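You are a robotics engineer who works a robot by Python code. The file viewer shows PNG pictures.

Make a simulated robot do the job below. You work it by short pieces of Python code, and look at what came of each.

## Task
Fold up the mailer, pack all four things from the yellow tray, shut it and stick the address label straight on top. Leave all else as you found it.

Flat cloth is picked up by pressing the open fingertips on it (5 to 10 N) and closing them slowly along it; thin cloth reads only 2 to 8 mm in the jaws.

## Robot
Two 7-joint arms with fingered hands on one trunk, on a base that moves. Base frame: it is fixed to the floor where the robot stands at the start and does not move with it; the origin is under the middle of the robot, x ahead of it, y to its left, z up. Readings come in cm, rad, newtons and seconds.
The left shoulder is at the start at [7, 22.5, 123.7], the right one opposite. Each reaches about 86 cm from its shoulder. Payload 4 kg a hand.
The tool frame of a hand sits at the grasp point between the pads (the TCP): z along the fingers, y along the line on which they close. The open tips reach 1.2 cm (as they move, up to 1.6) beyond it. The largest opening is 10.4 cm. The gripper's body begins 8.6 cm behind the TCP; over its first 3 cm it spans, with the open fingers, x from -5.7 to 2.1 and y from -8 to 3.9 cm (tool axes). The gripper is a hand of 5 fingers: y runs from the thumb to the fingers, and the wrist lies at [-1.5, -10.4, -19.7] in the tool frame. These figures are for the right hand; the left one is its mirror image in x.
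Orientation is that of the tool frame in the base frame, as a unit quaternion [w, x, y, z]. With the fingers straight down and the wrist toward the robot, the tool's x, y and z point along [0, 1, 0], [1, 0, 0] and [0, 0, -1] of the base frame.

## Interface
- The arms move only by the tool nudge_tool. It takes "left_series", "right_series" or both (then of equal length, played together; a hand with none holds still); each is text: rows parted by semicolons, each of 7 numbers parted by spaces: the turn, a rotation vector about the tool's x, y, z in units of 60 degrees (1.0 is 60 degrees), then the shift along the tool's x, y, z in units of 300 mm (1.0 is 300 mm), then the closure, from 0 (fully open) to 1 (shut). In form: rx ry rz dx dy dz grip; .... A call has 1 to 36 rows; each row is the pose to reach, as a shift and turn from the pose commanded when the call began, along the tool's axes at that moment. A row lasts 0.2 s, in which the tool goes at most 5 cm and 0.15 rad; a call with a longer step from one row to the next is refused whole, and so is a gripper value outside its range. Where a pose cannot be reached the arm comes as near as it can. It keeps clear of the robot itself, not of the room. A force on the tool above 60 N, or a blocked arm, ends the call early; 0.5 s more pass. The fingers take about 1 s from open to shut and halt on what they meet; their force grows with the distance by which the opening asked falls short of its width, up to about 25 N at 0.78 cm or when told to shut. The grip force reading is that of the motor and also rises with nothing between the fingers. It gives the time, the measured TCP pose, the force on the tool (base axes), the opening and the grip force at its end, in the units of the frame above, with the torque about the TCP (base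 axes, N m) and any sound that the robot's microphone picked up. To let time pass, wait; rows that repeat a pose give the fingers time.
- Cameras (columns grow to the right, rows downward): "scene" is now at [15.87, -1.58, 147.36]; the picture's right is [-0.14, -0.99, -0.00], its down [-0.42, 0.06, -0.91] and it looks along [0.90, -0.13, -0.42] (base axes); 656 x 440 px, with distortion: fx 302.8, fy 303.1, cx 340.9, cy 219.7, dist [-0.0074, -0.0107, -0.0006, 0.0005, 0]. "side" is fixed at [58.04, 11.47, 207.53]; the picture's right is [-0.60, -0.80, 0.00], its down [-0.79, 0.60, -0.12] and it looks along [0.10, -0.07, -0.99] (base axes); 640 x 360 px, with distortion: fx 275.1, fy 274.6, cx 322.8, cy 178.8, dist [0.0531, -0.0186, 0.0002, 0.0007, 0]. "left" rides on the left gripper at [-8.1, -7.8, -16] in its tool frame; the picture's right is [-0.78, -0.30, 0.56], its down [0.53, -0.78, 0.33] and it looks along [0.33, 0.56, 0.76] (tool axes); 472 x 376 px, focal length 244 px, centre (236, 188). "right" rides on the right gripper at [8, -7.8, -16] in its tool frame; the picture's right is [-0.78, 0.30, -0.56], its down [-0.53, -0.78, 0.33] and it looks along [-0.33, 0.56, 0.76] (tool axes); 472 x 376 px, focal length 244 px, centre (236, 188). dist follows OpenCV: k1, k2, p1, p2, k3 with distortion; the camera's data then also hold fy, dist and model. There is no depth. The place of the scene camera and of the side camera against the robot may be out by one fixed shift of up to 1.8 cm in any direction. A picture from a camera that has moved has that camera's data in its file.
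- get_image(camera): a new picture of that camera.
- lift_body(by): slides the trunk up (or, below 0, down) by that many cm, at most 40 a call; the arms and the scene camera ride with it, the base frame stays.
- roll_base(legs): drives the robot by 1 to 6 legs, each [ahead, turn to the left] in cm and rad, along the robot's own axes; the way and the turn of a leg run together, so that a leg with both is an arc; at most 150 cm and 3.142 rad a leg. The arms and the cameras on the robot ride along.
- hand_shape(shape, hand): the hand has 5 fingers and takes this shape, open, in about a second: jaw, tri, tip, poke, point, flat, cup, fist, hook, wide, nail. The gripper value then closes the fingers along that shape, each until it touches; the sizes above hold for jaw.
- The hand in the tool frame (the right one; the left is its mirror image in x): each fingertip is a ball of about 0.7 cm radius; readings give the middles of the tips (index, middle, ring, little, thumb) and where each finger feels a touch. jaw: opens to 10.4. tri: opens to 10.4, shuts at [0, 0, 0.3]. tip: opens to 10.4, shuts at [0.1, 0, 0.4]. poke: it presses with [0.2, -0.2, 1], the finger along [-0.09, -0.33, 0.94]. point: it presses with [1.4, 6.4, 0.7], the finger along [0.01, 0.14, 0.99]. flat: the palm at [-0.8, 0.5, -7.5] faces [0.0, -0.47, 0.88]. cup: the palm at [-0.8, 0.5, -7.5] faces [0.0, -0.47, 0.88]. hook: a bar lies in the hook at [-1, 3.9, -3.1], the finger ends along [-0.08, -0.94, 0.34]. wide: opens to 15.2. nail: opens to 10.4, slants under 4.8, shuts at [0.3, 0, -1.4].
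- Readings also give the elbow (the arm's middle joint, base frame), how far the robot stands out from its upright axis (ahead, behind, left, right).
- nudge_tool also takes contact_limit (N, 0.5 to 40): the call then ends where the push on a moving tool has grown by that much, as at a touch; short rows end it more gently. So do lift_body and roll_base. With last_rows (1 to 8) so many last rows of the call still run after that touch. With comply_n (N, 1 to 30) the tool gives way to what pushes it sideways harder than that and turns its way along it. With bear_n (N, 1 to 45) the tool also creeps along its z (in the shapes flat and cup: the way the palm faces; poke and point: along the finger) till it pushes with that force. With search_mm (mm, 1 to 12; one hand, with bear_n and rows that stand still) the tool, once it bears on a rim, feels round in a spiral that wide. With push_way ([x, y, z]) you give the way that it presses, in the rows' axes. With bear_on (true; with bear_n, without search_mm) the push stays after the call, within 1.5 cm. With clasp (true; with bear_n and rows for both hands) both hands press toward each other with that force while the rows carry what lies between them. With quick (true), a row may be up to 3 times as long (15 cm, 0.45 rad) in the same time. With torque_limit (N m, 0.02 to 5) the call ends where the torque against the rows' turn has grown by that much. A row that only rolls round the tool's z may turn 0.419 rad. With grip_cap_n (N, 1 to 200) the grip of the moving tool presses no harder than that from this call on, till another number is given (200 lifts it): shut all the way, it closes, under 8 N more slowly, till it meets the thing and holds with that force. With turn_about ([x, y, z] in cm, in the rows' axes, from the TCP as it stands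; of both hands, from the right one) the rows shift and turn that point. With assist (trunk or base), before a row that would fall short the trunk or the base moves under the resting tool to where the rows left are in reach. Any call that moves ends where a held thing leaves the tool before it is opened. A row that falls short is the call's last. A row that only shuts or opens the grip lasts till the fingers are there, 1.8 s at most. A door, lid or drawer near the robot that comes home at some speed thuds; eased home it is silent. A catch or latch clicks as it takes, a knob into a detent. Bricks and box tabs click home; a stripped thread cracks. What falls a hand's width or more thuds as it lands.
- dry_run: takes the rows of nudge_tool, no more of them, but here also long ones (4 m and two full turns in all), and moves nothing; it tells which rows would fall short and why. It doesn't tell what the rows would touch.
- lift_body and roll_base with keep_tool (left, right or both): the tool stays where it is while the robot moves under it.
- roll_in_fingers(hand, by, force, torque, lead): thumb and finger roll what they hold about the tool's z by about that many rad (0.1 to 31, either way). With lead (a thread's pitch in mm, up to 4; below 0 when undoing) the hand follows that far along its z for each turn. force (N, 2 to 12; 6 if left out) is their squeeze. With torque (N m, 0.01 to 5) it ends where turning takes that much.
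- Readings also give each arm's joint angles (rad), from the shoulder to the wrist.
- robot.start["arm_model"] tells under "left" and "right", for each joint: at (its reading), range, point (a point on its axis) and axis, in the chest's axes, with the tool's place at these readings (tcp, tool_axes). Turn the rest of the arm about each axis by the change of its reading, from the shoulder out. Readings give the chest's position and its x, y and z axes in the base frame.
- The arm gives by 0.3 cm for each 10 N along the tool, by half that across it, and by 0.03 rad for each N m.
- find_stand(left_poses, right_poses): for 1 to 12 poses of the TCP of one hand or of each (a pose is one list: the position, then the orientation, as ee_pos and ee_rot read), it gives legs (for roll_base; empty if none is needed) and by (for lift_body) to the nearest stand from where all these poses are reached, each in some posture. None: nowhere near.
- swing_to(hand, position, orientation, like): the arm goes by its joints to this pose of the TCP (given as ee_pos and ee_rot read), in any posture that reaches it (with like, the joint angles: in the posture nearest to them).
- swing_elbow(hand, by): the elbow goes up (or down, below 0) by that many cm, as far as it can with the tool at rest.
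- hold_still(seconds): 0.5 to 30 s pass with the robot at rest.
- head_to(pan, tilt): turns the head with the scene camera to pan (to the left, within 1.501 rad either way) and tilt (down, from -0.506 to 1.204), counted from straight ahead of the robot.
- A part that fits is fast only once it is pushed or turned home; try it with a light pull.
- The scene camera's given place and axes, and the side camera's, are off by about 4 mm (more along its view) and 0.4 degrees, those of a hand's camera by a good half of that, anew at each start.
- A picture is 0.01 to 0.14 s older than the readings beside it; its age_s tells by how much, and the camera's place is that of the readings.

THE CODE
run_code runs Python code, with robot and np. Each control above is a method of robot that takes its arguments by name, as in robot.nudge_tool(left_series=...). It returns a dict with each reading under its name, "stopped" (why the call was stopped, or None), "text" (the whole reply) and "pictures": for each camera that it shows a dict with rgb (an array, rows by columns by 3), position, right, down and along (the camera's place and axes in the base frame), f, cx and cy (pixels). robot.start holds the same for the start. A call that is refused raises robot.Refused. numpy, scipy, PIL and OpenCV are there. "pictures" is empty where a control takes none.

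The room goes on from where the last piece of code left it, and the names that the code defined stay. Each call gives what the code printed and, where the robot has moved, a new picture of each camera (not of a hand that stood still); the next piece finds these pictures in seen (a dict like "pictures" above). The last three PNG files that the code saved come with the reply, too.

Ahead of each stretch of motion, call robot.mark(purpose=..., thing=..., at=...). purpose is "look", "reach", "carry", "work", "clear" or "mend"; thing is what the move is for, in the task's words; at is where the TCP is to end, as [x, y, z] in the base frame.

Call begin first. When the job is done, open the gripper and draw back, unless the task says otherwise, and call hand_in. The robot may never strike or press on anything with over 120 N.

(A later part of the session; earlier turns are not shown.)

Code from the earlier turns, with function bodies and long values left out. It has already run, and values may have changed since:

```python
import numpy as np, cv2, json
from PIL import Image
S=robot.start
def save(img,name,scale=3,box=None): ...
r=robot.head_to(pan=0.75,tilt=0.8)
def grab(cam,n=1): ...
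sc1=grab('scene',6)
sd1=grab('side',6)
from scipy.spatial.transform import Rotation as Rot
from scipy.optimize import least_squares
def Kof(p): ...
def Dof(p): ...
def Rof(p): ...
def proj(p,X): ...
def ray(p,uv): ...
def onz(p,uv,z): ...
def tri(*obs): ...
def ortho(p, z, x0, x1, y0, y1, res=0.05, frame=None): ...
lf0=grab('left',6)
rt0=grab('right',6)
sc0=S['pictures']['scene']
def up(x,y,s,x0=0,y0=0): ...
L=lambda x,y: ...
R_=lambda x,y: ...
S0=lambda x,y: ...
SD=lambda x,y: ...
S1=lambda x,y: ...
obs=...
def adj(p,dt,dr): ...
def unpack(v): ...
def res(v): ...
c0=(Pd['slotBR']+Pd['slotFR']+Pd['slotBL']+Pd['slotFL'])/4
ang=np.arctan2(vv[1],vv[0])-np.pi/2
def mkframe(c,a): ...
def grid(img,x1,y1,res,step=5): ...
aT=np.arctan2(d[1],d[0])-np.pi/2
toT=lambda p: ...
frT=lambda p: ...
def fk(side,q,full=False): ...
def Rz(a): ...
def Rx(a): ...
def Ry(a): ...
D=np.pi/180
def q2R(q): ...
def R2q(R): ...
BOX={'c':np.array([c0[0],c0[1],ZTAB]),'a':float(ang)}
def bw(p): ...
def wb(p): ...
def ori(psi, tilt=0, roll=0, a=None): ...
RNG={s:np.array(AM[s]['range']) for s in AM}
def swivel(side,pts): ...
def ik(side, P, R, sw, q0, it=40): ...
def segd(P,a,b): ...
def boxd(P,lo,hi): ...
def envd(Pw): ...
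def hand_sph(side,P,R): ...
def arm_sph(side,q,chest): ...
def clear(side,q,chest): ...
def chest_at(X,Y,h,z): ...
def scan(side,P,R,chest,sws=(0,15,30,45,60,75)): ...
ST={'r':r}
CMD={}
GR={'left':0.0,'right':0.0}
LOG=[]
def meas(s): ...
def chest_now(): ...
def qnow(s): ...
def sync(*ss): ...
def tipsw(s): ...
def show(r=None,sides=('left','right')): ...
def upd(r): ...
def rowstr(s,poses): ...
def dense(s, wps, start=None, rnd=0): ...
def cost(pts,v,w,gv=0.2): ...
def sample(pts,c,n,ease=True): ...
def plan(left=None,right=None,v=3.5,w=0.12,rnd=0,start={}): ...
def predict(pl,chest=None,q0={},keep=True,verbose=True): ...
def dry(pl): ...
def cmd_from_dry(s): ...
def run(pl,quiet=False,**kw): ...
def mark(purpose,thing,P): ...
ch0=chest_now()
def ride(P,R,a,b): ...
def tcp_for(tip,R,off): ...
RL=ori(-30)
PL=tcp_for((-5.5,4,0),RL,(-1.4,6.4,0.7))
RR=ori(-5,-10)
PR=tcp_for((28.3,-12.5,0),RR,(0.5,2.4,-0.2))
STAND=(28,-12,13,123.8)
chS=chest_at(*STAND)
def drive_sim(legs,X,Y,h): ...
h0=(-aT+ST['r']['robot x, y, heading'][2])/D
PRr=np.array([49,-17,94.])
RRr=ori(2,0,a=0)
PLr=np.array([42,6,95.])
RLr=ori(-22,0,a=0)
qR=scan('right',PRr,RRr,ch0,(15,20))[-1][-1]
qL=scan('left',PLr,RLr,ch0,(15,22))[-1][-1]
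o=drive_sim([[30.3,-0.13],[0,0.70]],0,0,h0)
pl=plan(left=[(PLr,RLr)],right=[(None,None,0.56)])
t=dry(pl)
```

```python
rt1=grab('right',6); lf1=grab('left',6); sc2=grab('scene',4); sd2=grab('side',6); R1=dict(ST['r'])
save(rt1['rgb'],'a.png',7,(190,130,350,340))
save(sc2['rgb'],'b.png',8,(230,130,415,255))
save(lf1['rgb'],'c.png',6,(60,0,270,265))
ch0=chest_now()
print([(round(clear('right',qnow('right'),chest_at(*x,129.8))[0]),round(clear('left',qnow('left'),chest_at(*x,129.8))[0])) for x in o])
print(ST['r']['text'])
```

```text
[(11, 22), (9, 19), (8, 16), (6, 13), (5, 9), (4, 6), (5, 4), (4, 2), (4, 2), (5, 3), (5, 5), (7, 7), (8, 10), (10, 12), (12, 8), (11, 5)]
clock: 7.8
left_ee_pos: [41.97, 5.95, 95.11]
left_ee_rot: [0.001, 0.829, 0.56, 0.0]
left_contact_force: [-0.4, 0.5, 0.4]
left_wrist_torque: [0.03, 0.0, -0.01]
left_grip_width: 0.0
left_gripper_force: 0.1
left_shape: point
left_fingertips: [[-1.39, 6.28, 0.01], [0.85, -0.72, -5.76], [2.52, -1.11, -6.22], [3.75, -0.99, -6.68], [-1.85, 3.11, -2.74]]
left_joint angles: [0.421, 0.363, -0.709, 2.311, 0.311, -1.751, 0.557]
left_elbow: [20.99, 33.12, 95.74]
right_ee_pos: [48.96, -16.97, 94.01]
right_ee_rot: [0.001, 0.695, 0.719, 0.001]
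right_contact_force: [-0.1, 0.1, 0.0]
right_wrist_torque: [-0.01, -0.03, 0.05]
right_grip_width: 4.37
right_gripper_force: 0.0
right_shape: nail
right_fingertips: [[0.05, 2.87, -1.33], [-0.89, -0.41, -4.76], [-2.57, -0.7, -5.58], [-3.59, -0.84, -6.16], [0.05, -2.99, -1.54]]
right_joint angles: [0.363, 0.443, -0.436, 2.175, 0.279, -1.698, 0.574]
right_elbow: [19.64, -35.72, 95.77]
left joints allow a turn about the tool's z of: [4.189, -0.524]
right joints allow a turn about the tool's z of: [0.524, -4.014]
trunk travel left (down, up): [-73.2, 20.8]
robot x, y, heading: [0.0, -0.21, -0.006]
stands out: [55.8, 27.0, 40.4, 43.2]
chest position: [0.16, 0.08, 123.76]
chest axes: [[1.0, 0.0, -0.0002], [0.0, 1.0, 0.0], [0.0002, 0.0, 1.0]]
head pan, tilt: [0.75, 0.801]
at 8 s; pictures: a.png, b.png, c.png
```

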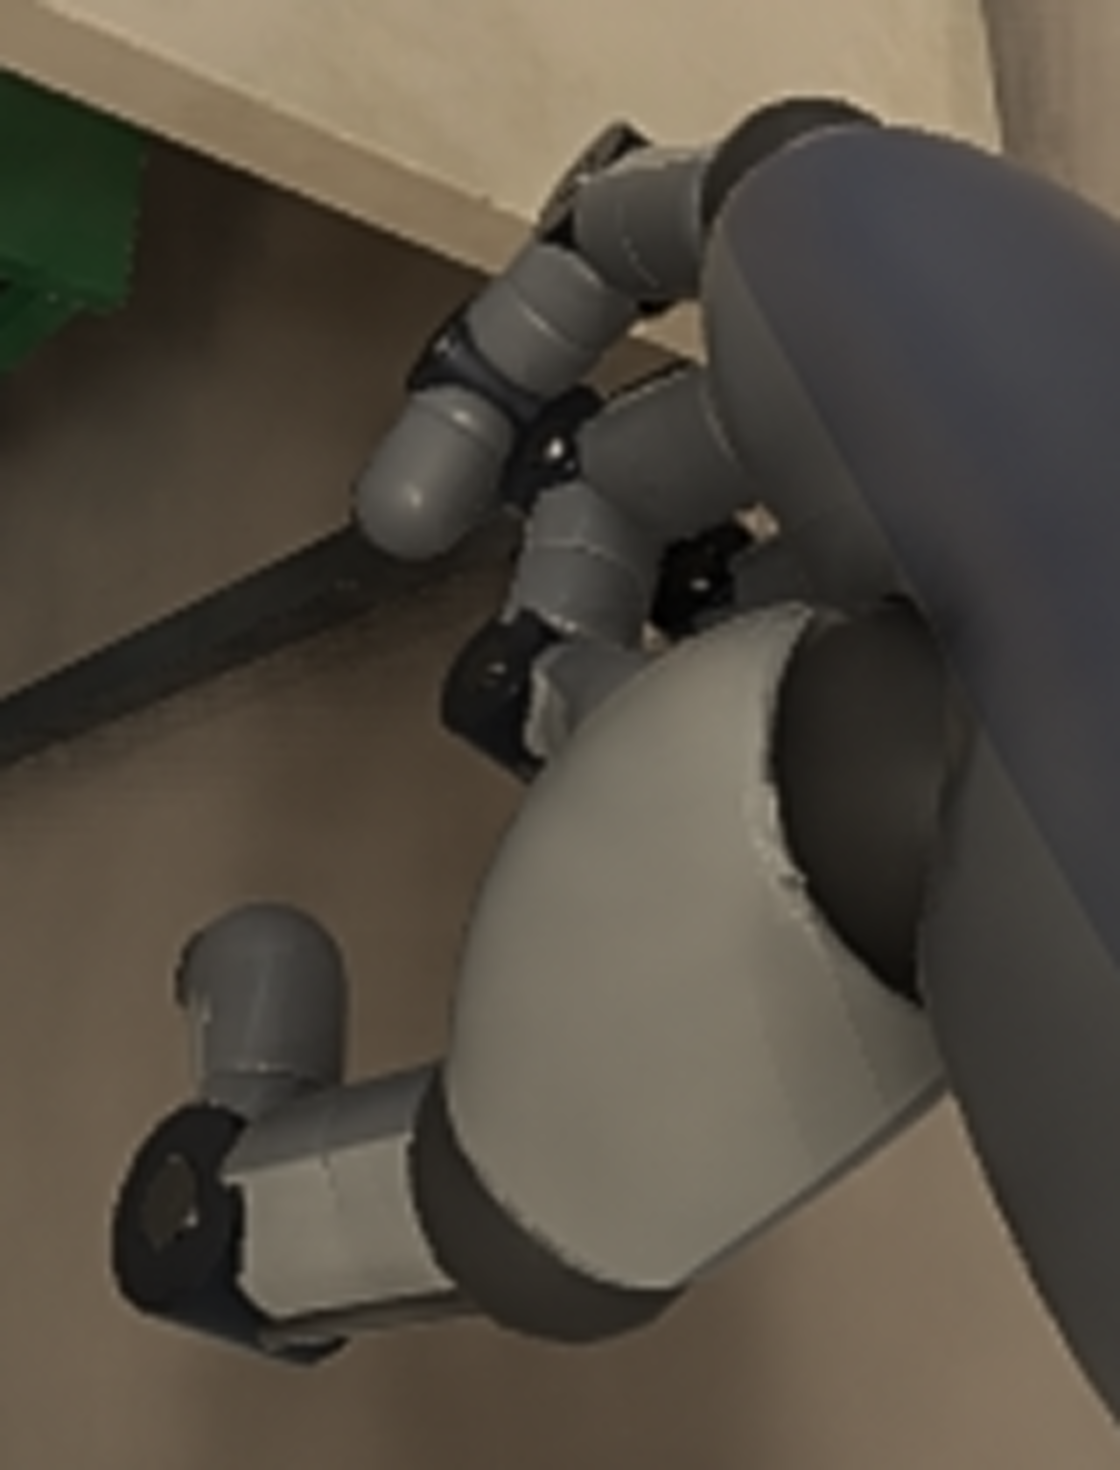

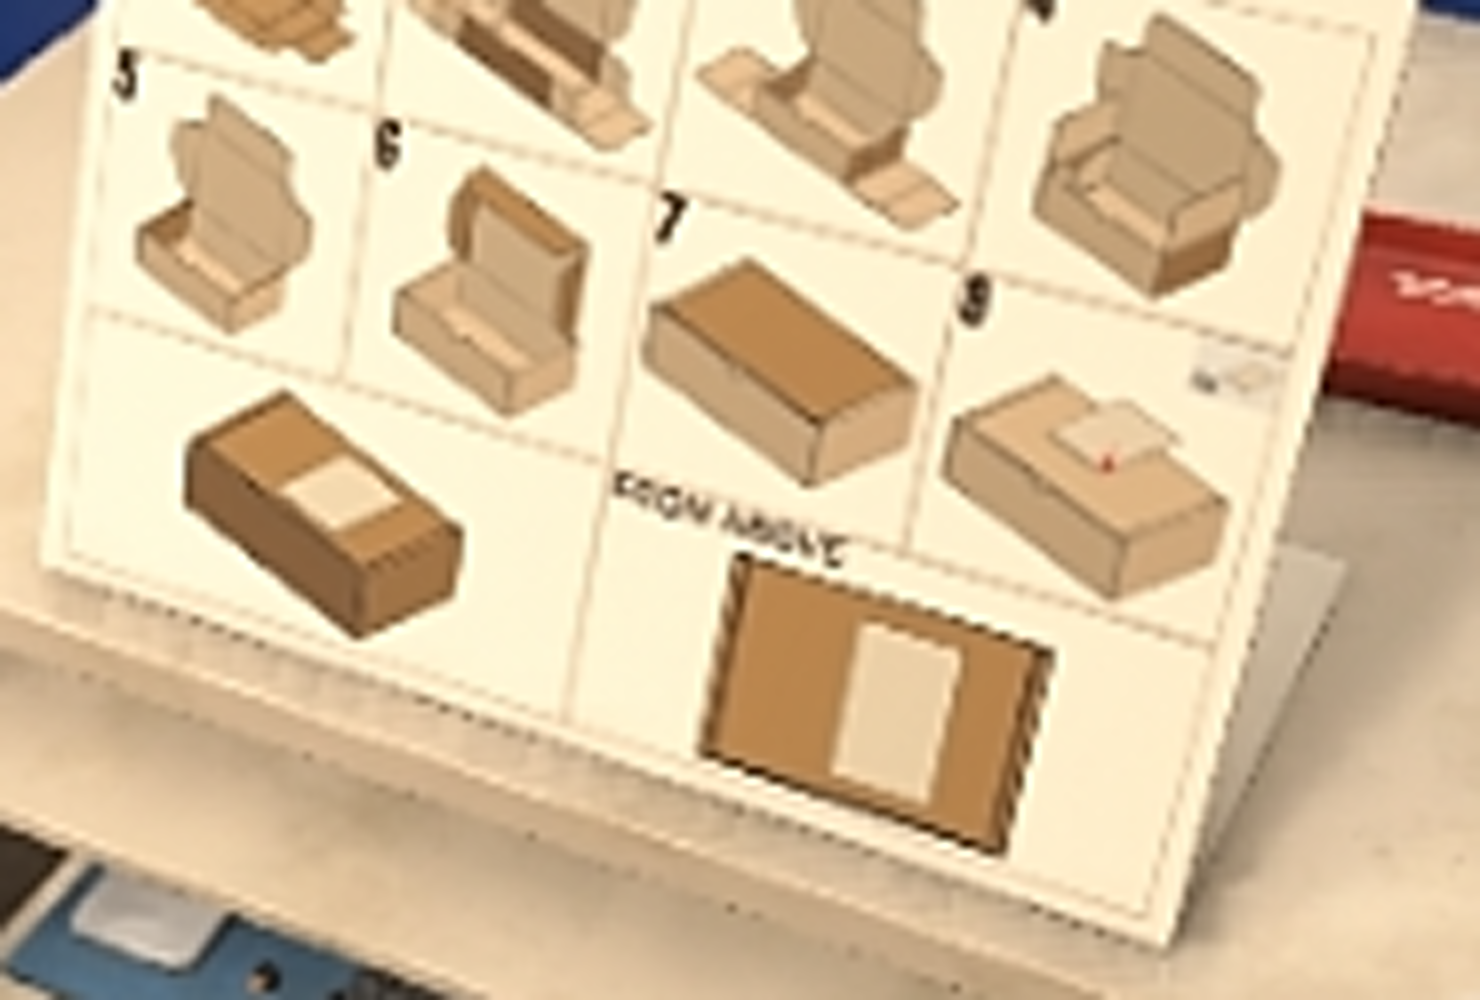

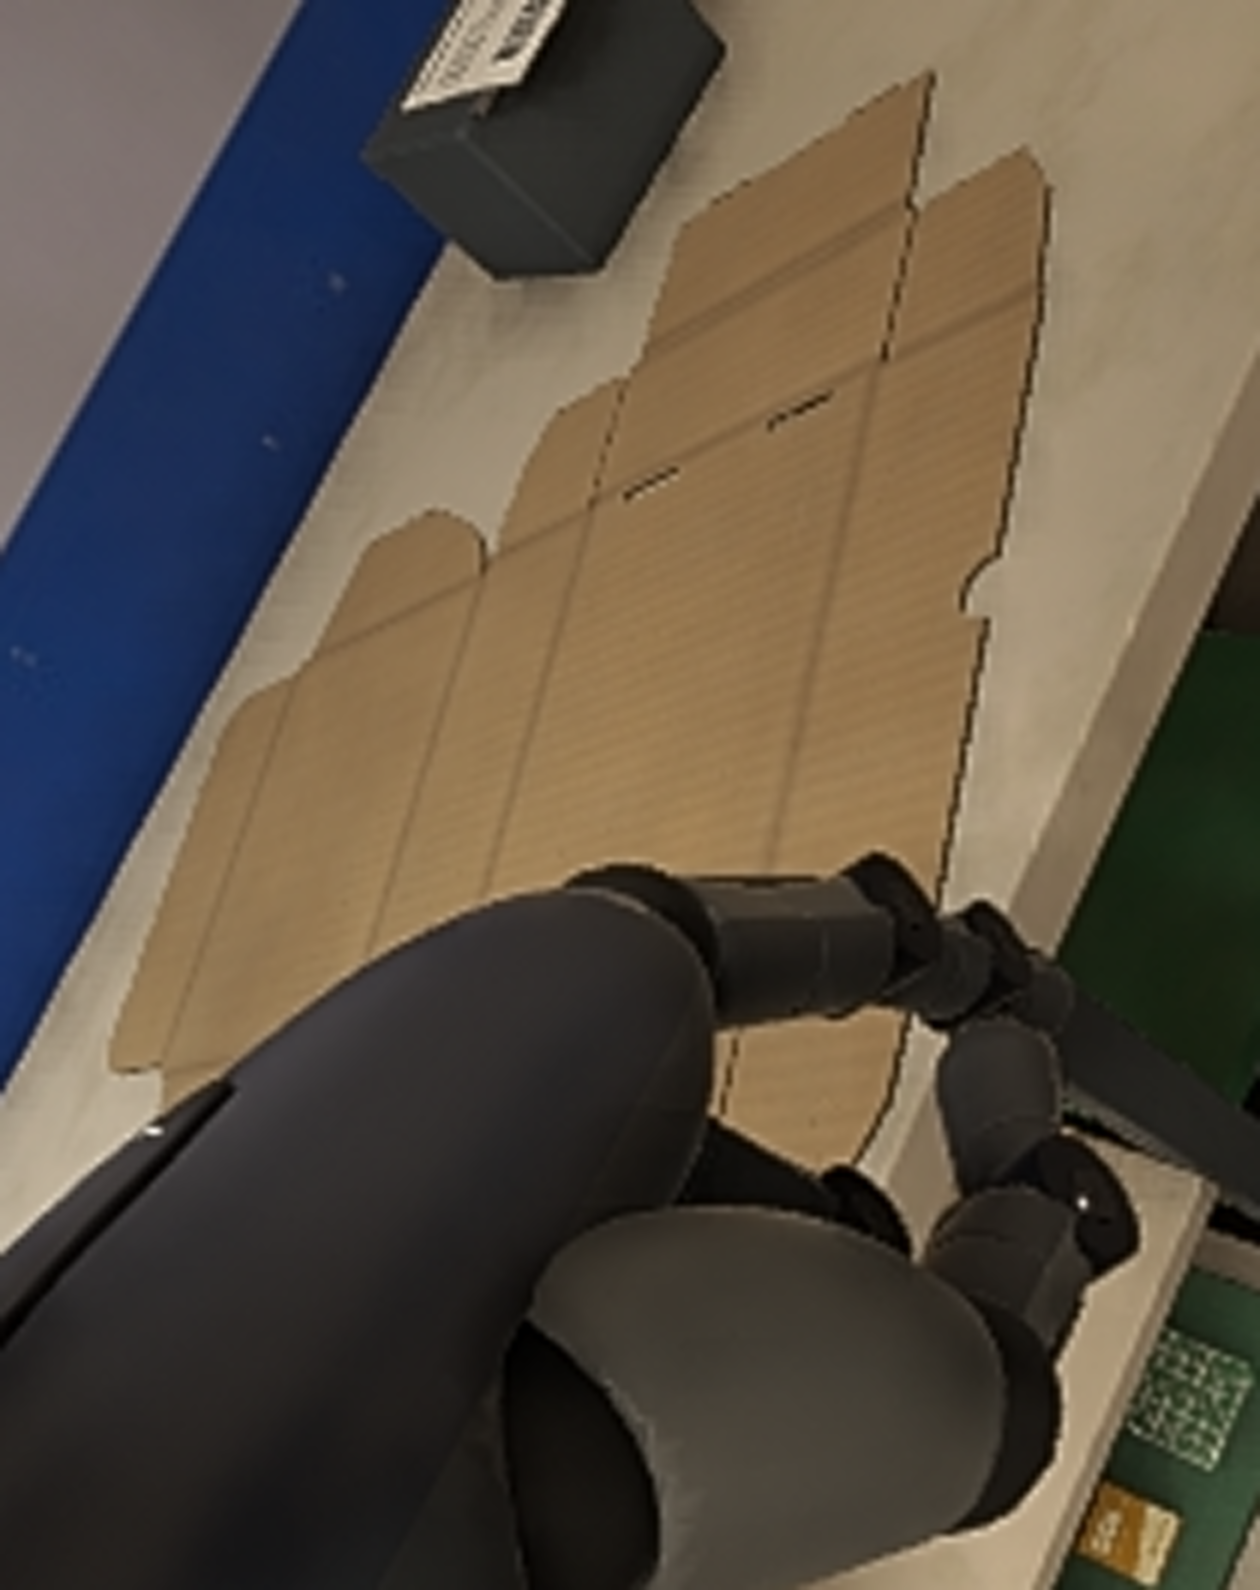

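```python
def drive_clear(legs,X,Y,h,z):
    o=drive_sim(legs,X,Y,h); return o[-1],[min(clear(s,qnow(s),chest_at(*x,z))[0] for x in o) for s in('left','right')]
for zz in (129.8,131.8):
  for a1 in (-0.2,-0.3,-0.4,-0.5):
    a2=(13-h0)*D-a1
    f=lambda d:np.array(drive_sim([[d[0],a1],[d[1],a2]],0,0,h0)[-1][:2])-[28,-11.5]
    d=least_squares(f,[15,15]).x
    print(zz,a1,d,round(a2,3),np.round(drive_clear([[d[0],a1],[d[1],a2]],0,0,h0,zz)[1],1))
```

```text
129.8 -0.2 [25.54  5.05] 0.762 [4.6 1.3]
129.8 -0.3 [20.23 10.7 ] 0.862 [4.8 1.4]
129.8 -0.4 [14.87 16.42] 0.962 [4.8 1.6]
129.8 -0.5 [ 9.44 22.19] 1.062 [4.8 1.5]
131.8 -0.2 [25.54  5.05] 0.762 [5.1 1.3]
131.8 -0.3 [20.23 10.7 ] 0.862 [5.1 1.4]
131.8 -0.4 [14.87 16.42] 0.962 [5.1 1.6]
131.8 -0.5 [ 9.44 22.19] 1.062 [5.1 1.5]
at 8 s; pictures: none, as the robot has not moved
```

```python
o=drive_sim([[14.87,-0.4],[16.42,0.962]],0,0,h0)
for x in o[6:]:
    C,rr=arm_sph('left',qnow('left'),chest_at(*x,129.8)); d=envd(C); k=clear('left',qnow('left'),chest_at(*x,129.8))
    i=(d['board']-rr).argmin(); print(np.round(x,1),k,i,toT(C[i]))
```

```text
[ 11.3  -6.3 -39.2] (np.float64(12.650839879558848), 'table') 5 [ 48.57   5.86 101.85]
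[ 12.7  -7.5 -42.1] (np.float64(11.888934688649638), 'table') 5 [ 50.54   2.77 101.85]
[ 14.3  -8.8 -35.2] (np.float64(11.13715006852274), 'board') 5 [ 50.64   5.95 101.85]
[ 16.1  -9.9 -28.3] (np.float64(10.111688572812554), 'board') 5 [ 50.35   9.12 101.85]
[ 17.9 -10.8 -21.4] (np.float64(10.019345589779238), 'board') 5 [ 49.68  12.24 101.85]
[ 19.9 -11.4 -14.5] (np.float64(10.818850625890345), 'board') 5 [ 48.64  15.25 101.85]
[ 21.9 -11.8  -7.7] (np.float64(12.024278313130484), 'board') 5 [ 47.26  18.11 101.85]
[ 23.9 -11.9  -0.8] (np.float64(13.519103799412054), 'board') 5 [ 45.53  20.79 101.85]
[ 26.  -11.8   6.1] (np.float64(10.121760172465487), 'board') 18 [ 69.57   2.04 109.12]
[ 28.  -11.5  13. ] (np.float64(4.772812024648122), 'board') 18 [ 69.62   7.51 109.12]
at 8 s; pictures: none, as the robot has not moved
```

```python
for legs in ([[30,-0.05],[0,0.61]],[[26,-0.05],[4.5,0.61]],[[26,-0.12],[4.5,0.68]],[[22,0],[8,0.56]],[[12,0],[12,-0.3],[7,0.86]],[[14,0],[9,-0.35],[8,0.91]]):
    e,c=drive_clear(legs,0,0,h0,129.8); print(legs,np.round(e,1),np.round(c,1))
```

```text
[[30, -0.05], [0, 0.61]] [ 28.1 -10.6  12.9] [1.2 5.2]
[[26, -0.05], [4.5, 0.61]] [28.7 -9.5 12.9] [2.8 5.9]
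[[26, -0.12], [4.5, 0.68]] [ 28.4 -10.5  12.9] [3.8 4. ]
[[22, 0], [8, 0.56]] [28.7 -7.7 12.9] [1. 7.]
[[12, 0], [12, -0.3], [7, 0.86]] [ 28.6 -10.9  12.9] [4.1 1.9]
[[14, 0], [9, -0.35], [8, 0.91]] [ 28.6 -10.7  12.9] [4.  2.1]
at 8 s; pictures: none, as the robot has not moved
```

```python
mark('reach','mailer',ride(*meas('right'),chest_now(),chest_at(28,-10.5,13,130.8))[0])
upd(robot.lift_body(by=7)); 
upd(robot.roll_base(legs=[[25.7,-0.12],[4.3,0.68]])); sync(); show()
upd(robot.head_to(pan=-0.42,tilt=0.88))
print(ST['r']['robot x, y, heading'],toT(chest_now()[0]))
```

```text
t 13.3 stopped: None chest z 130.75
  left box [ 1.94 28.58 16.7 ] err [0. 0. 0.] rot 0.000 F [-0.7   0.56 -0.2 ] w 0.0 gf 0.2 sw 33 clr 3.5 board q [ 0.43  0.37 -0.71  2.31  0.32 -1.75  0.56]
  right box [ 6.3   4.86 15.73] err [0. 0. 0.] rot 0.000 F [ 0.53 -0.29  0.6 ] w 4.65 gf 0.0 sw 33 clr 12.2 table q [ 0.36  0.44 -0.43  2.18  0.28 -1.7   0.57]
[29.81, -0.75, 0.562] [ 28.07 -10.29 130.75]
at 15 s; pictures: scene, right, left, side
```

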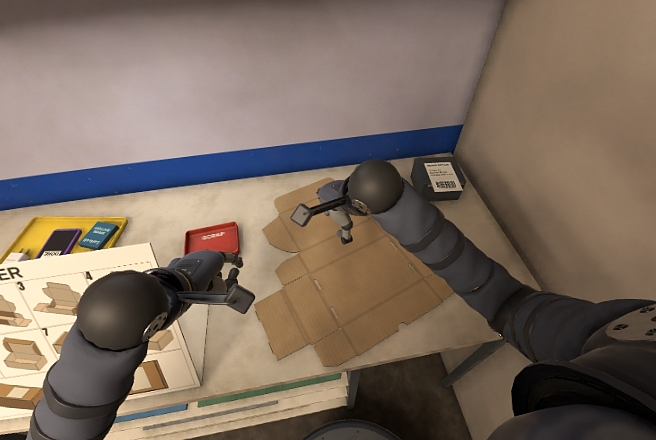

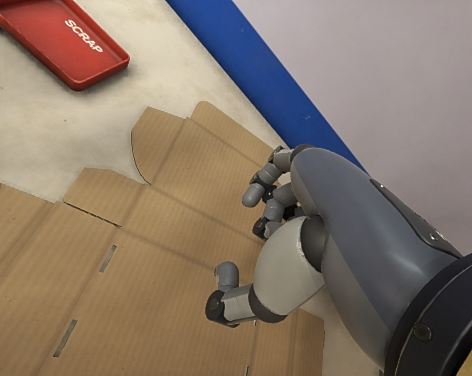

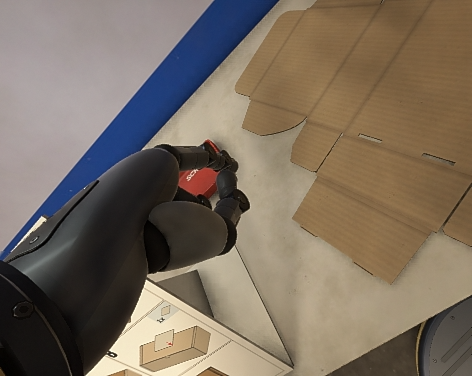

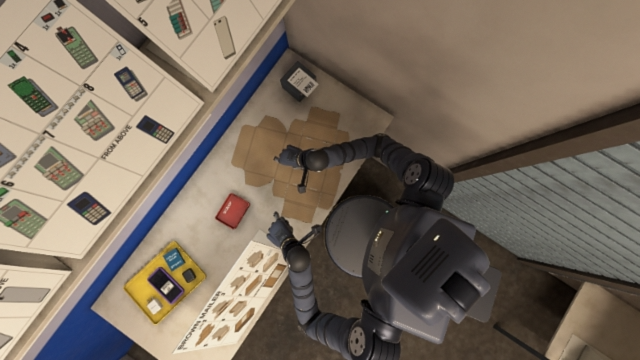

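```python
rt2=grab('right',6); lf2=grab('left',6); sc3=grab('scene',6); R2=dict(ST['r'])
# panels: name:(parent,hinge point(u,v),fold axis, outline)
def panels():
    Pn={}
    Pn['base']=(None,None,None,[(-7.4,-11.5),(7.4,-11.5),(7.4,11.5),(-7.4,11.5)])
    Pn['F']=('base',(-7.4,0),(0,1,0),[(-7.4,-11.3),(-14.2,-11.3),(-14.2,-1),(-13.5,-.7),(-13.2,0),(-13.5,.7),(-14.2,1),(-14.2,11.3),(-7.4,11.3)])
    Pn['B']=('base',(7.4,0),(0,-1,0),[(7.4,-11.3),(14.25,-11.3),(14.25,11.3),(7.4,11.3)])
    Pn['lid']=('B',(14.25,0),(0,-1,0),[(14.25,-10.55),(28.7,-10.55),(28.7,10.55),(14.25,10.55)])
    Pn['tuck']=('lid',(28.7,0),(0,-1,0),[(28.7,-10),(33.2,-10),(34.3,-9.5),(34.8,-8.4),(34.8,8.4),(34.3,9.5),(33.2,10),(28.7,10)])
    for n,s in(('L',1),('R',-1)):
        m=lambda L:[(a,s*b) for a,b in L]
        Pn['eF'+n]=('F',(0,s*11.3),(s,0,0),m([(-7.7,11.3),(-7.7,18.3),(-12.3,18.3),(-13.6,16),(-14,11.3)]))
        Pn['eB'+n]=('B',(0,s*11.3),(s,0,0),m([(7.8,11.3),(7.8,18.3),(12.4,18.3),(13.7,16),(14,11.3)]))
        Pn['o'+n]=('base',(0,s*11.5),(s,0,0),m([(-7.5,11.5),(-7.5,18.45),(7.5,18.45),(7.5,11.5)]))
        Pn['s'+n]=('o'+n,(0,s*18.45),(s,0,0),m([(-7.15,18.45),(-7.15,19.1),(7.15,19.1),(7.15,18.45)]))
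        Pn['i'+n]=('s'+n,(0,s*19.1),(s,0,0),m([(-7.1,19.1),(-6.8,25.7),(-5.3,25.7),(-5.2,26.05),(-2.6,26.05),(-2.5,25.7),(2.5,25.7),(2.6,26.05),(5.2,26.05),(5.3,25.7),(6.8,25.7),(7.1,19.1)]))
        Pn['d'+n]=('lid',(0,s*10.55),(s,0,0),m([(14.4,10.7),(15.6,13),(18,15),(20.7,16.45),(26,16.45),(28,10.55)]))
    return Pn
PN=panels(); ANG={k:0. for k in PN}; TH=0.1
def ptf(n,A=None):
    A=A or ANG; par,h,ax,_=PN[n]
    if par is None: return np.eye(3),np.array([0,0,TH])
    Rp,tp=ptf(par,A); Rl=Rot.from_rotvec(np.array(ax)*A[n]*D).as_matrix(); h3=np.array([h[0],h[1],0.])
    return Rp@Rl,Rp@(h3-Rl@h3)+tp
def pp(n,uv,A=None,off=0):
    R,t=ptf(n,A); uv=np.atleast_2d(np.array(uv,float)); return np.c_[uv,np.full(len(uv),off)]@R.T+t
SLOTS=[[(a*2.4,b*10.65),(a*5.5,b*10.65),(a*5.5,b*11.2),(a*2.4,b*11.2)] for a in(1,-1) for b in(1,-1)]
CC={k:np.zeros(6) for k in('left','right','scene','side')}
def cal(p,cam,v=None):
    v=CC[cam] if v is None else v; q=dict(p); R=Rof(p)
    q['position']=np.array(p['position'])+(R.T@v[:3] if cam in('left','right') else v[:3])
    q['right'],q['down'],q['along']=Rot.from_rotvec(v[3:]).as_matrix()@R; return q
def overlay(p,cam,scale=3,box=None,A=None,tips=True,only=None,extra=None):
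    q=cal(p,cam); H,W=p['rgb'].shape[:2]; x0,y0,x1,y1=box or (0,0,W,H)
    im=cv2.resize(np.ascontiguousarray(p['rgb'][y0:y1,x0:x1]),None,fx=scale,fy=scale,interpolation=cv2.INTER_CUBIC)
    def px(X): return (proj(q,X)-[x0,y0]+0.5)*scale-0.5
    def poly(X,col):
        for a,b in zip(X,np.roll(X,-1,0)):
            Z=np.linspace(a,b,8); Y=(Z-q['position'])@Rof(q).T; ok=(Y[:,2]>2)&(np.abs(Y[:,:2]).max(1)<1.5*Y[:,2])
            if ok.sum()>1: cv2.polylines(im,[np.round(px(Z[ok])*16).astype(np.int32)],False,col,1,cv2.LINE_AA,4)
    for n in PN:
        if only is None or n in only: poly(bw(pp(n,PN[n][3],A)),(0,255,255))
    if only is None or 'base' in only:
        for s_ in SLOTS: poly(bw(pp('base',s_,A)),(0,255,0))
    for e in extra or []: poly(np.array(e),(255,0,255))
    if tips:
        for s in('left','right'):
            for t in tipsw(s)[[0,4]]:
                z=(t-q['position'])@Rof(q)[2]
                if z>3: cv2.circle(im,tuple(np.round(px(t)[0]*16).astype(int).tolist()),int(0.7/z*p['f']*scale*16),(255,0,0),1,cv2.LINE_AA,4)
    return im
def sv(im,n): Image.fromarray(im).save(n)
sv(overlay(rt2,'right',4,(0,80,340,376)),'a.png'); sv(overlay(lf2,'left',4,(180,0,472,300)),'b.png'); sv(overlay(sc3,'scene',5,(200,150,480,380)),'c.png')
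```

```text
at 15 s; pictures: a.png, b.png, c.png
```

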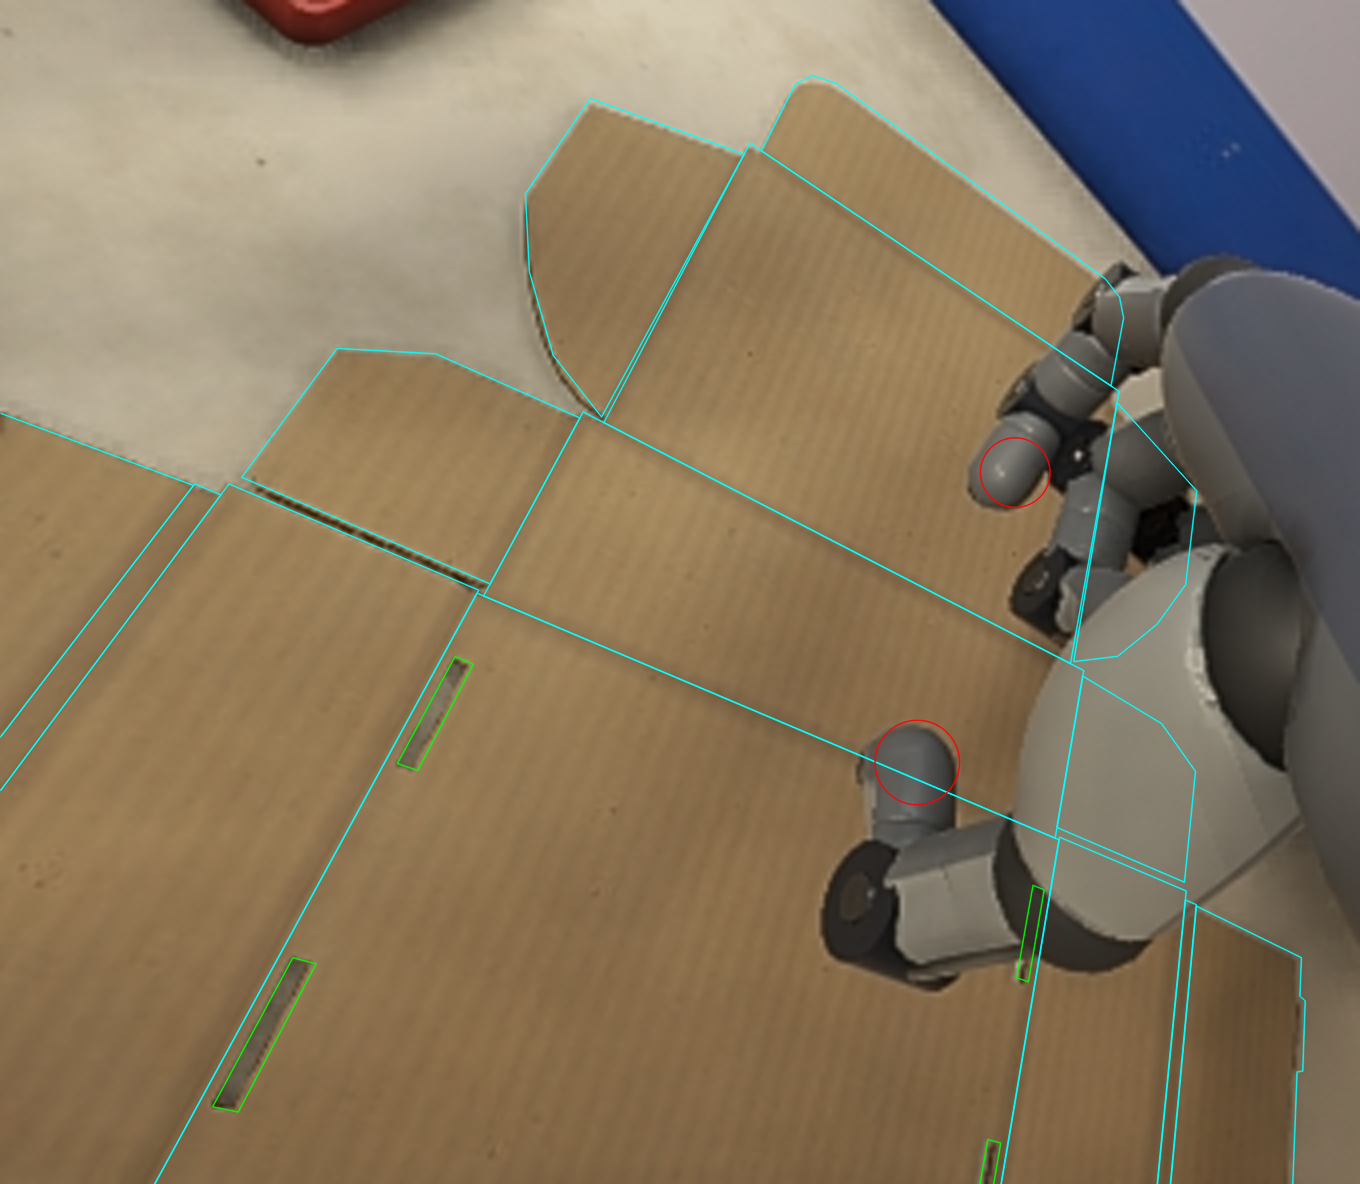

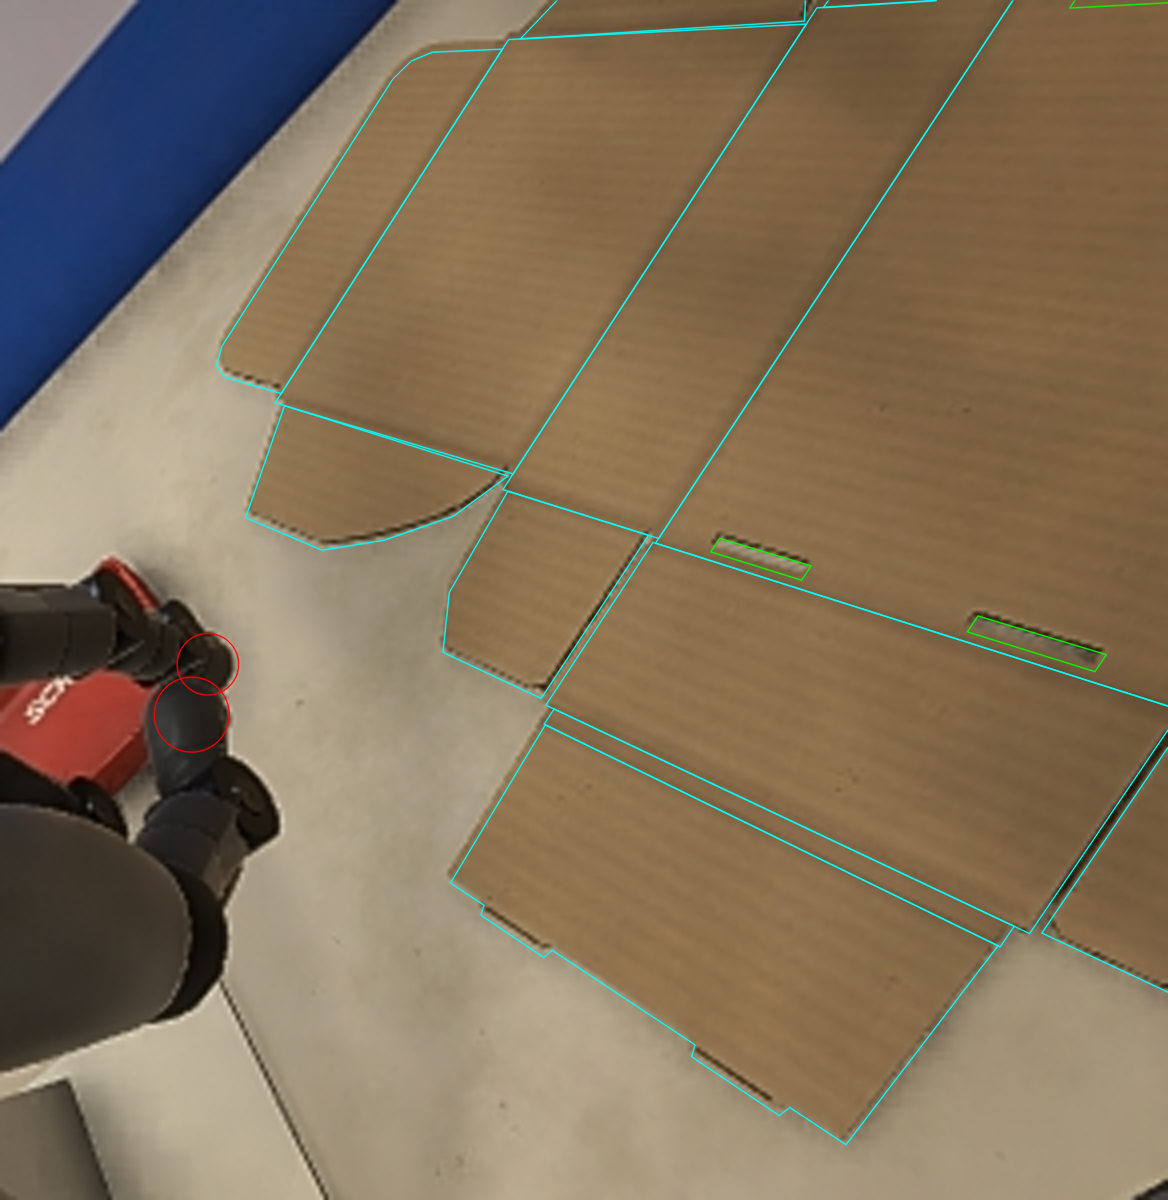

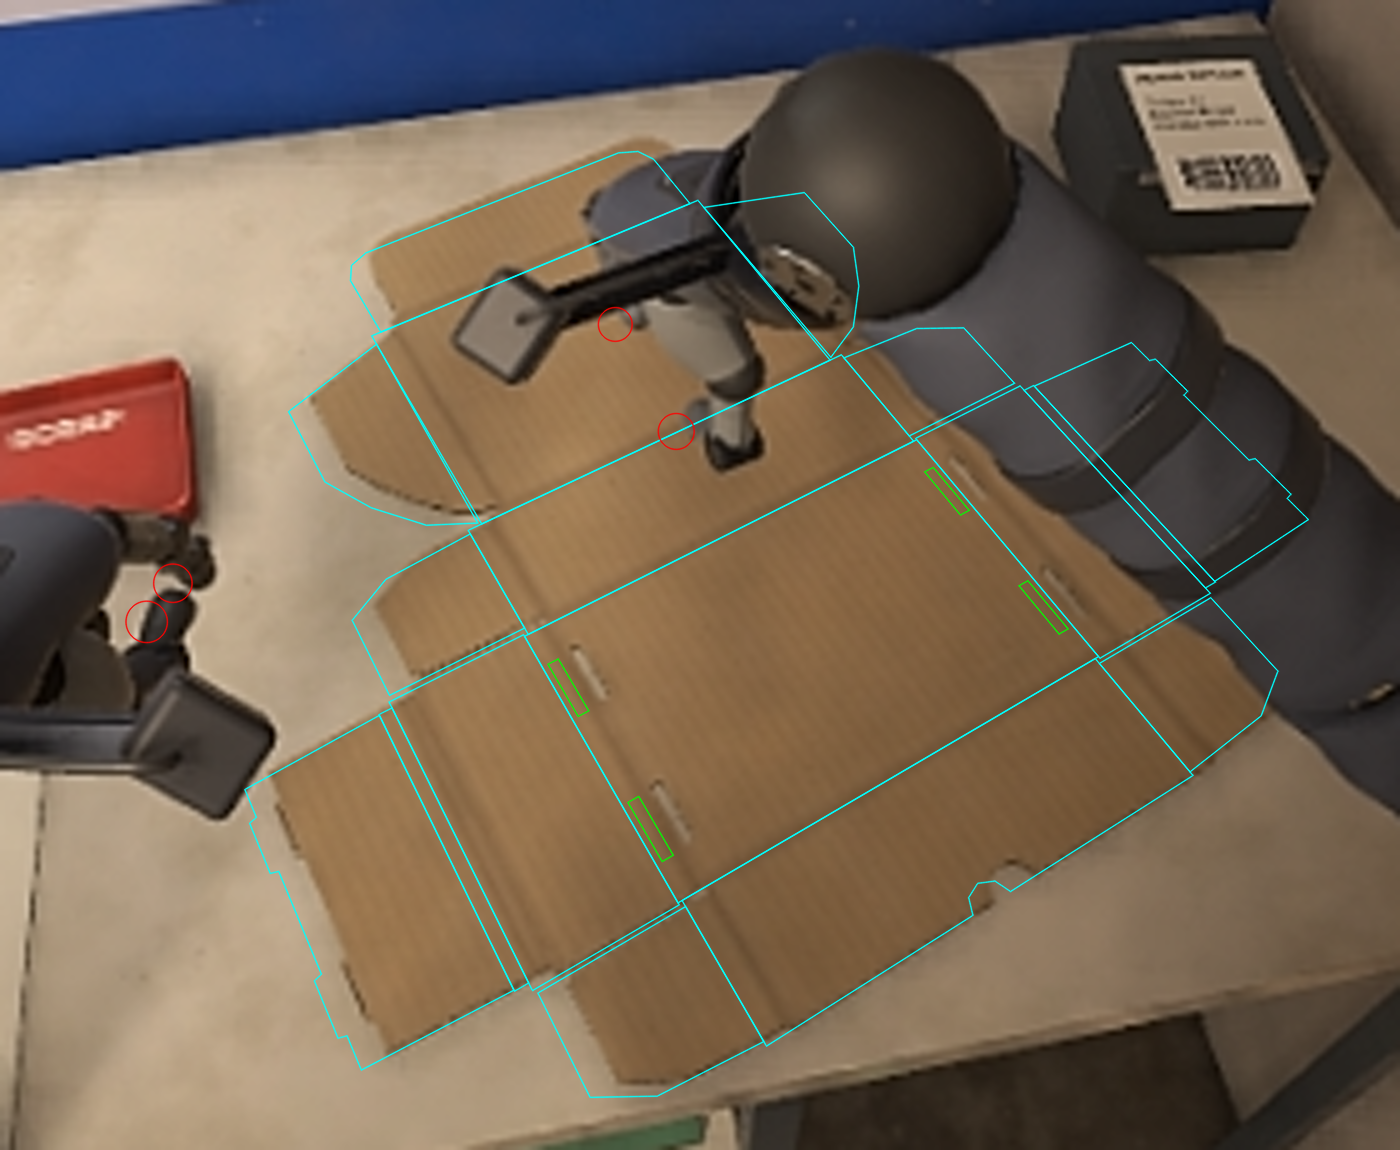

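```python
MP={'slotBR':(3.95,-10.92),'slotFR':(-3.95,-10.92),'slotBL':(3.95,10.92),'slotFL':(-3.95,10.92),'iwFL':(-6.8,25.7),'iwBL':(6.8,25.7),'iwFR':(-6.8,-25.7),'iwBR':(6.8,-25.7),
'earFR':(-12.3,-18.3),'earFL':(-12.3,18.3),'notchR':(-14.2,-1),'notchL':(-14.2,1),'earBL':(12.4,18.3),'dL':(26,16.45)}
views={'lf':(lf0,'left'),'rt':(rt0,'right'),'sc0':(sc0,'scene'),'sc1':(sc1,'scene'),'sd':(sd1,'side'),'rt2':(rt2,'right'),'lf2':(lf2,'left'),'sc3':(sc3,'scene'),'lf1':(lf1,'left')}
OB=[(c,n,uv) for n in obs if n in MP for c,uv in obs[n]]
OB+=[('rt2',n,up(x,y,4,0,80)) for n,x,y in [('slotBL',436,714),('slotFL',265,1033),('earBL',338,350),('dL',593,103),('iwBR',1301,958)]]
OB+=[('lf2',n,up(x,y,4,180,0)) for n,x,y in [('slotBL',761,553),('slotFL',1038,636),('earBL',443,646),('dL',247,511),('iwBL',448,874),('iwFL',845,1134)]]
OB+=[('sc3',n,up(x,y,5,200,150)) for n,x,y in [('slotBL',590,673),('slotFL',672,812),('slotBR',968,479),('slotFR',1065,591),('earBL',373,604),('dL',308,398),('iwBL',271,775),('iwFL',386,1050),('notchL',994,896),('notchR',1033,872),('earFL',616,1079)]]
OB+=[('lf1',n,up(x,y,6,60,0)) for n,x,y in [('slotBR',650,484),('slotFR',799,412),('iwFR',932,71),('earFR',1025,147),('notchR',1000,553),('notchL',987,618)]]
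def res2(v):
    c=dict(zip(('left','right','scene','side'),v[:24].reshape(4,6))); cs_={k:cal(p,cam,c[cam]) for k,(p,cam) in views.items()}; r=[]
    for k,n,uv in OB:
        X=np.array([v[24],v[25],v[26]])+Rz(v[27])@np.array([MP[n][0]*v[28],MP[n][1]*v[28],0]); r+=list((proj(cs_[k],X)[0]-uv)/0.5)
    return np.r_[r,v[:24]/np.r_[[.2]*3,[.004]*3,[.2]*3,[.004]*3,[1.1]*3,[.007]*3,[1.1]*3,[.007]*3]]
so=least_squares(res2,np.r_[np.zeros(24),c0,ang,1],loss='soft_l1')
print(np.round(so.x[:24].reshape(4,6),4).tolist(),so.x[24:27],so.x[27]/D,round(so.x[28],4),np.std(so.fun[:-24])*.5)
print(np.sqrt(np.diag(np.linalg.inv(so.jac.T@so.jac)))[24:])
e=so.fun[:-24].reshape(-1,2)*.5
for k in views: print(k,np.round([x for x,o_ in zip(e,OB) if o_[0]==k],1).tolist())
CC=dict(zip(('left','right','scene','side'),so.x[:24].reshape(4,6)))
BOX={'c':np.array([so.x[24],so.x[25],so.x[26]-0.15]),'a':so.x[27]}
sv(overlay(sc3,'scene',5,(200,150,480,380)),'c.png')
```

```text
[[-0.1328, -0.0045, 0.1395, 0.0025, 0.0027, -0.0022], [-0.0145, -0.0708, -0.0116, -0.0063, -0.0023, -0.0022], [0.1197, 1.1069, -0.1135, 0.01, 0.0021, -0.0023], [-0.2437, 0.7549, 0.1299, 0.0026, 0.0022, -0.0024]] [78.66  3.51 85.49] 38.30499802415678 0.9955 0.4759113745688343
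[0.15 0.16 0.18 0.   0.  ]
lf [[0.5, 0.1], [-0.3, 0.1], [0.4, -0.7], [0.9, -0.1], [0.1, 0.1], [-0.1, 0.7], [0.2, -0.0], [0.2, 0.6], [-0.6, 0.1], [-1.0, 0.0], [-0.3, 0.4], [0.5, -0.3]]
rt [[-0.1, 0.2], [0.3, -0.6], [-0.1, -0.0], [0.1, -1.1], [-0.9, -0.0], [1.1, 0.2]]
sc0 [[-0.0, -0.2], [-0.3, 0.5], [0.2, 0.5], [0.2, 0.7], [-0.2, 1.0], [-0.7, -0.3], [-0.0, -0.0], [-0.4, 0.2], [0.1, 0.1], [-1.0, 0.9], [0.1, -1.0], [0.9, -0.4]]
sc1 [[-0.4, 0.2], [-0.5, 0.7], [-0.0, -1.7], [-0.1, -0.9], [0.7, -1.0], [-0.4, -1.4], [0.1, 0.6], [1.1, 0.5]]
sd [[-0.1, 0.1], [-0.1, 0.3], [-0.0, -0.2], [0.0, -0.1], [-0.0, 0.1], [0.1, 0.2], [0.1, -0.4]]
rt2 [[0.1, -0.2], [0.1, 0.0], [0.0, 0.1], [-0.6, 0.0], [-0.2, 0.8]]
lf2 [[-0.2, -0.5], [-0.7, -0.4], [0.2, -0.1], [-0.0, 0.1], [0.7, 0.4], [-0.0, 0.4]]
sc3 [[0.2, -0.4], [0.4, -0.1], [-0.2, -0.7], [-0.1, 0.0], [0.4, 0.0], [0.3, -0.4], [-0.2, -0.5], [0.5, 0.1], [0.4, 0.4], [0.1, 0.4], [0.0, -0.2]]
lf1 [[0.2, 0.2], [0.5, -0.2], [-0.2, -0.3], [-0.1, -0.1], [-0.6, 0.2], [-0.1, -1.1]]
at 15 s; pictures: c.png
```

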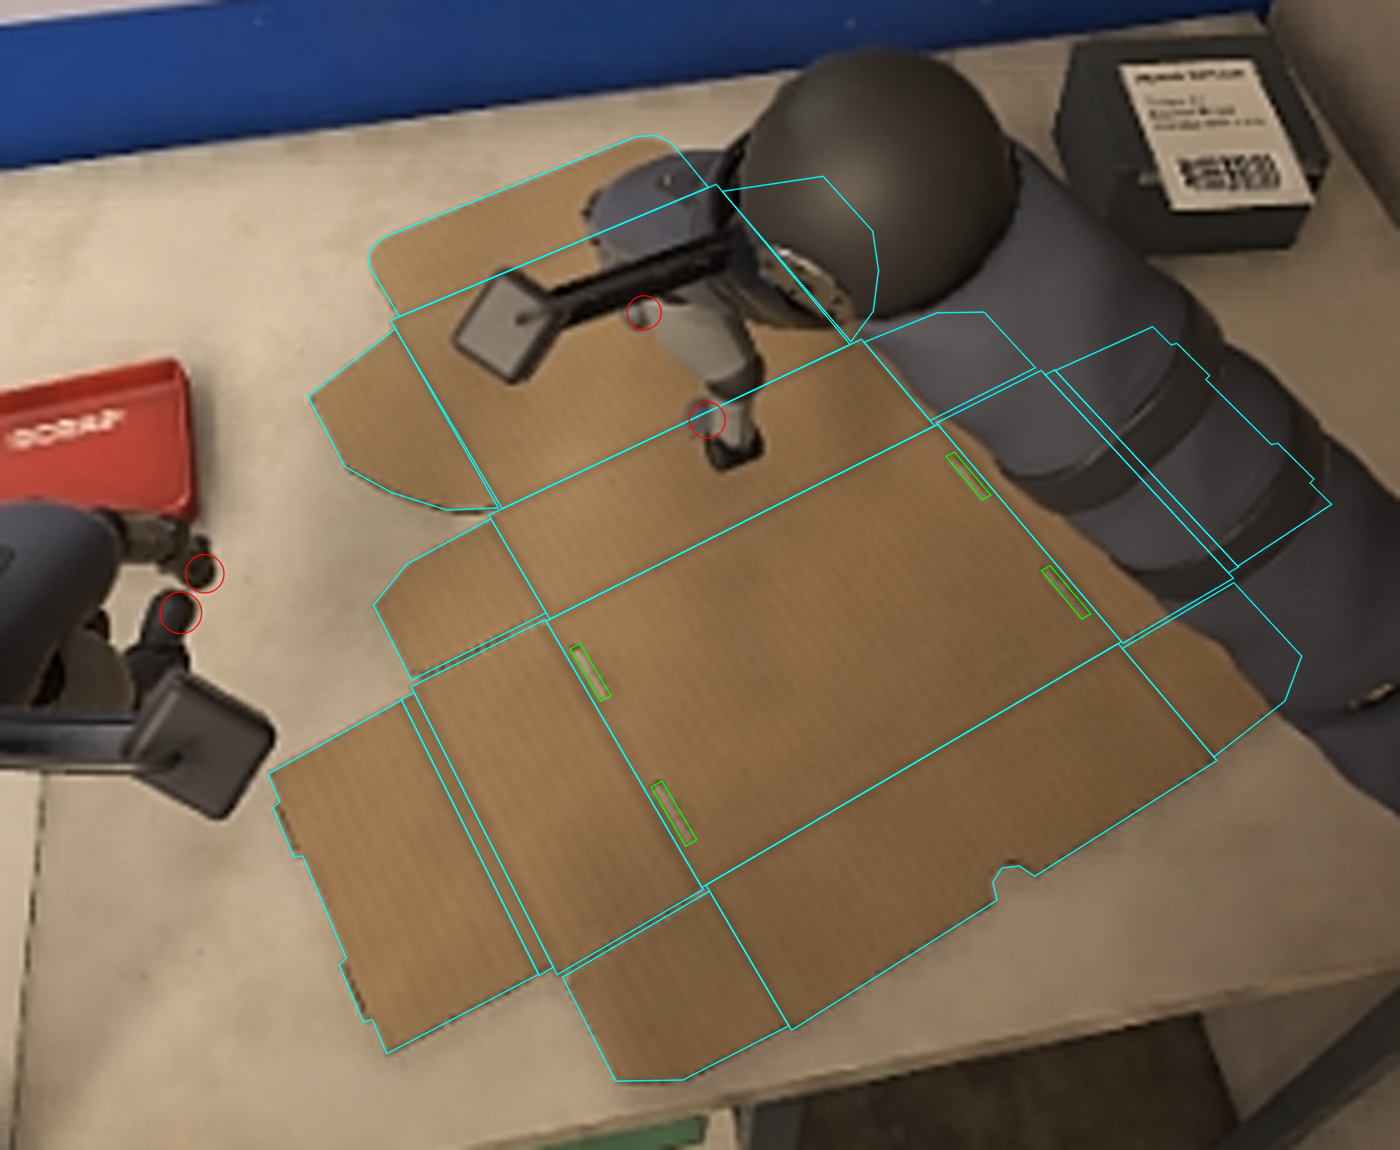

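```python
PT=(-1.4,6.35,0.0)   # left point: index ball centre
NI=(0.05,2.9,-1.33)  # right nail: index ball centre
RL=ori(-35); PL=tcp_for((-2,3,0.85),RL,PT)
RR=ori(-10,-10); PR=tcp_for((28.8,-12.7,0.9),RR,NI)
pl=plan(left=[(PL+[0,0,9]+bw((-2,6,0))-bw((0,0,0)),RL),(PL+[0,0,1.2],RL)],right=[(PR+[0,0,6]+bw((-3,1,0))-bw((0,0,0)),RR),(PR+[0,0,1.5],RR)],rnd=4)
predict(pl); t=dry(pl)
```

```text
pred left 11 rows clr (np.float64(4.6), 'board', 0) jmargin (np.float64(0.21), 4, 0) ikerr 0.001 sw 33 [ 0.49  0.02 -1.34  1.73 -0.02 -1.4   0.92]
 pred right 11 rows clr (np.float64(6.1), 'back', 10) jmargin (np.float64(0.34), 6, 0) ikerr 0.001 sw 33 [ 0.89  0.31 -0.43  0.67  0.49 -1.02  0.08]
 dry: every row is in reach
at 15 s; pictures: scene, side
```

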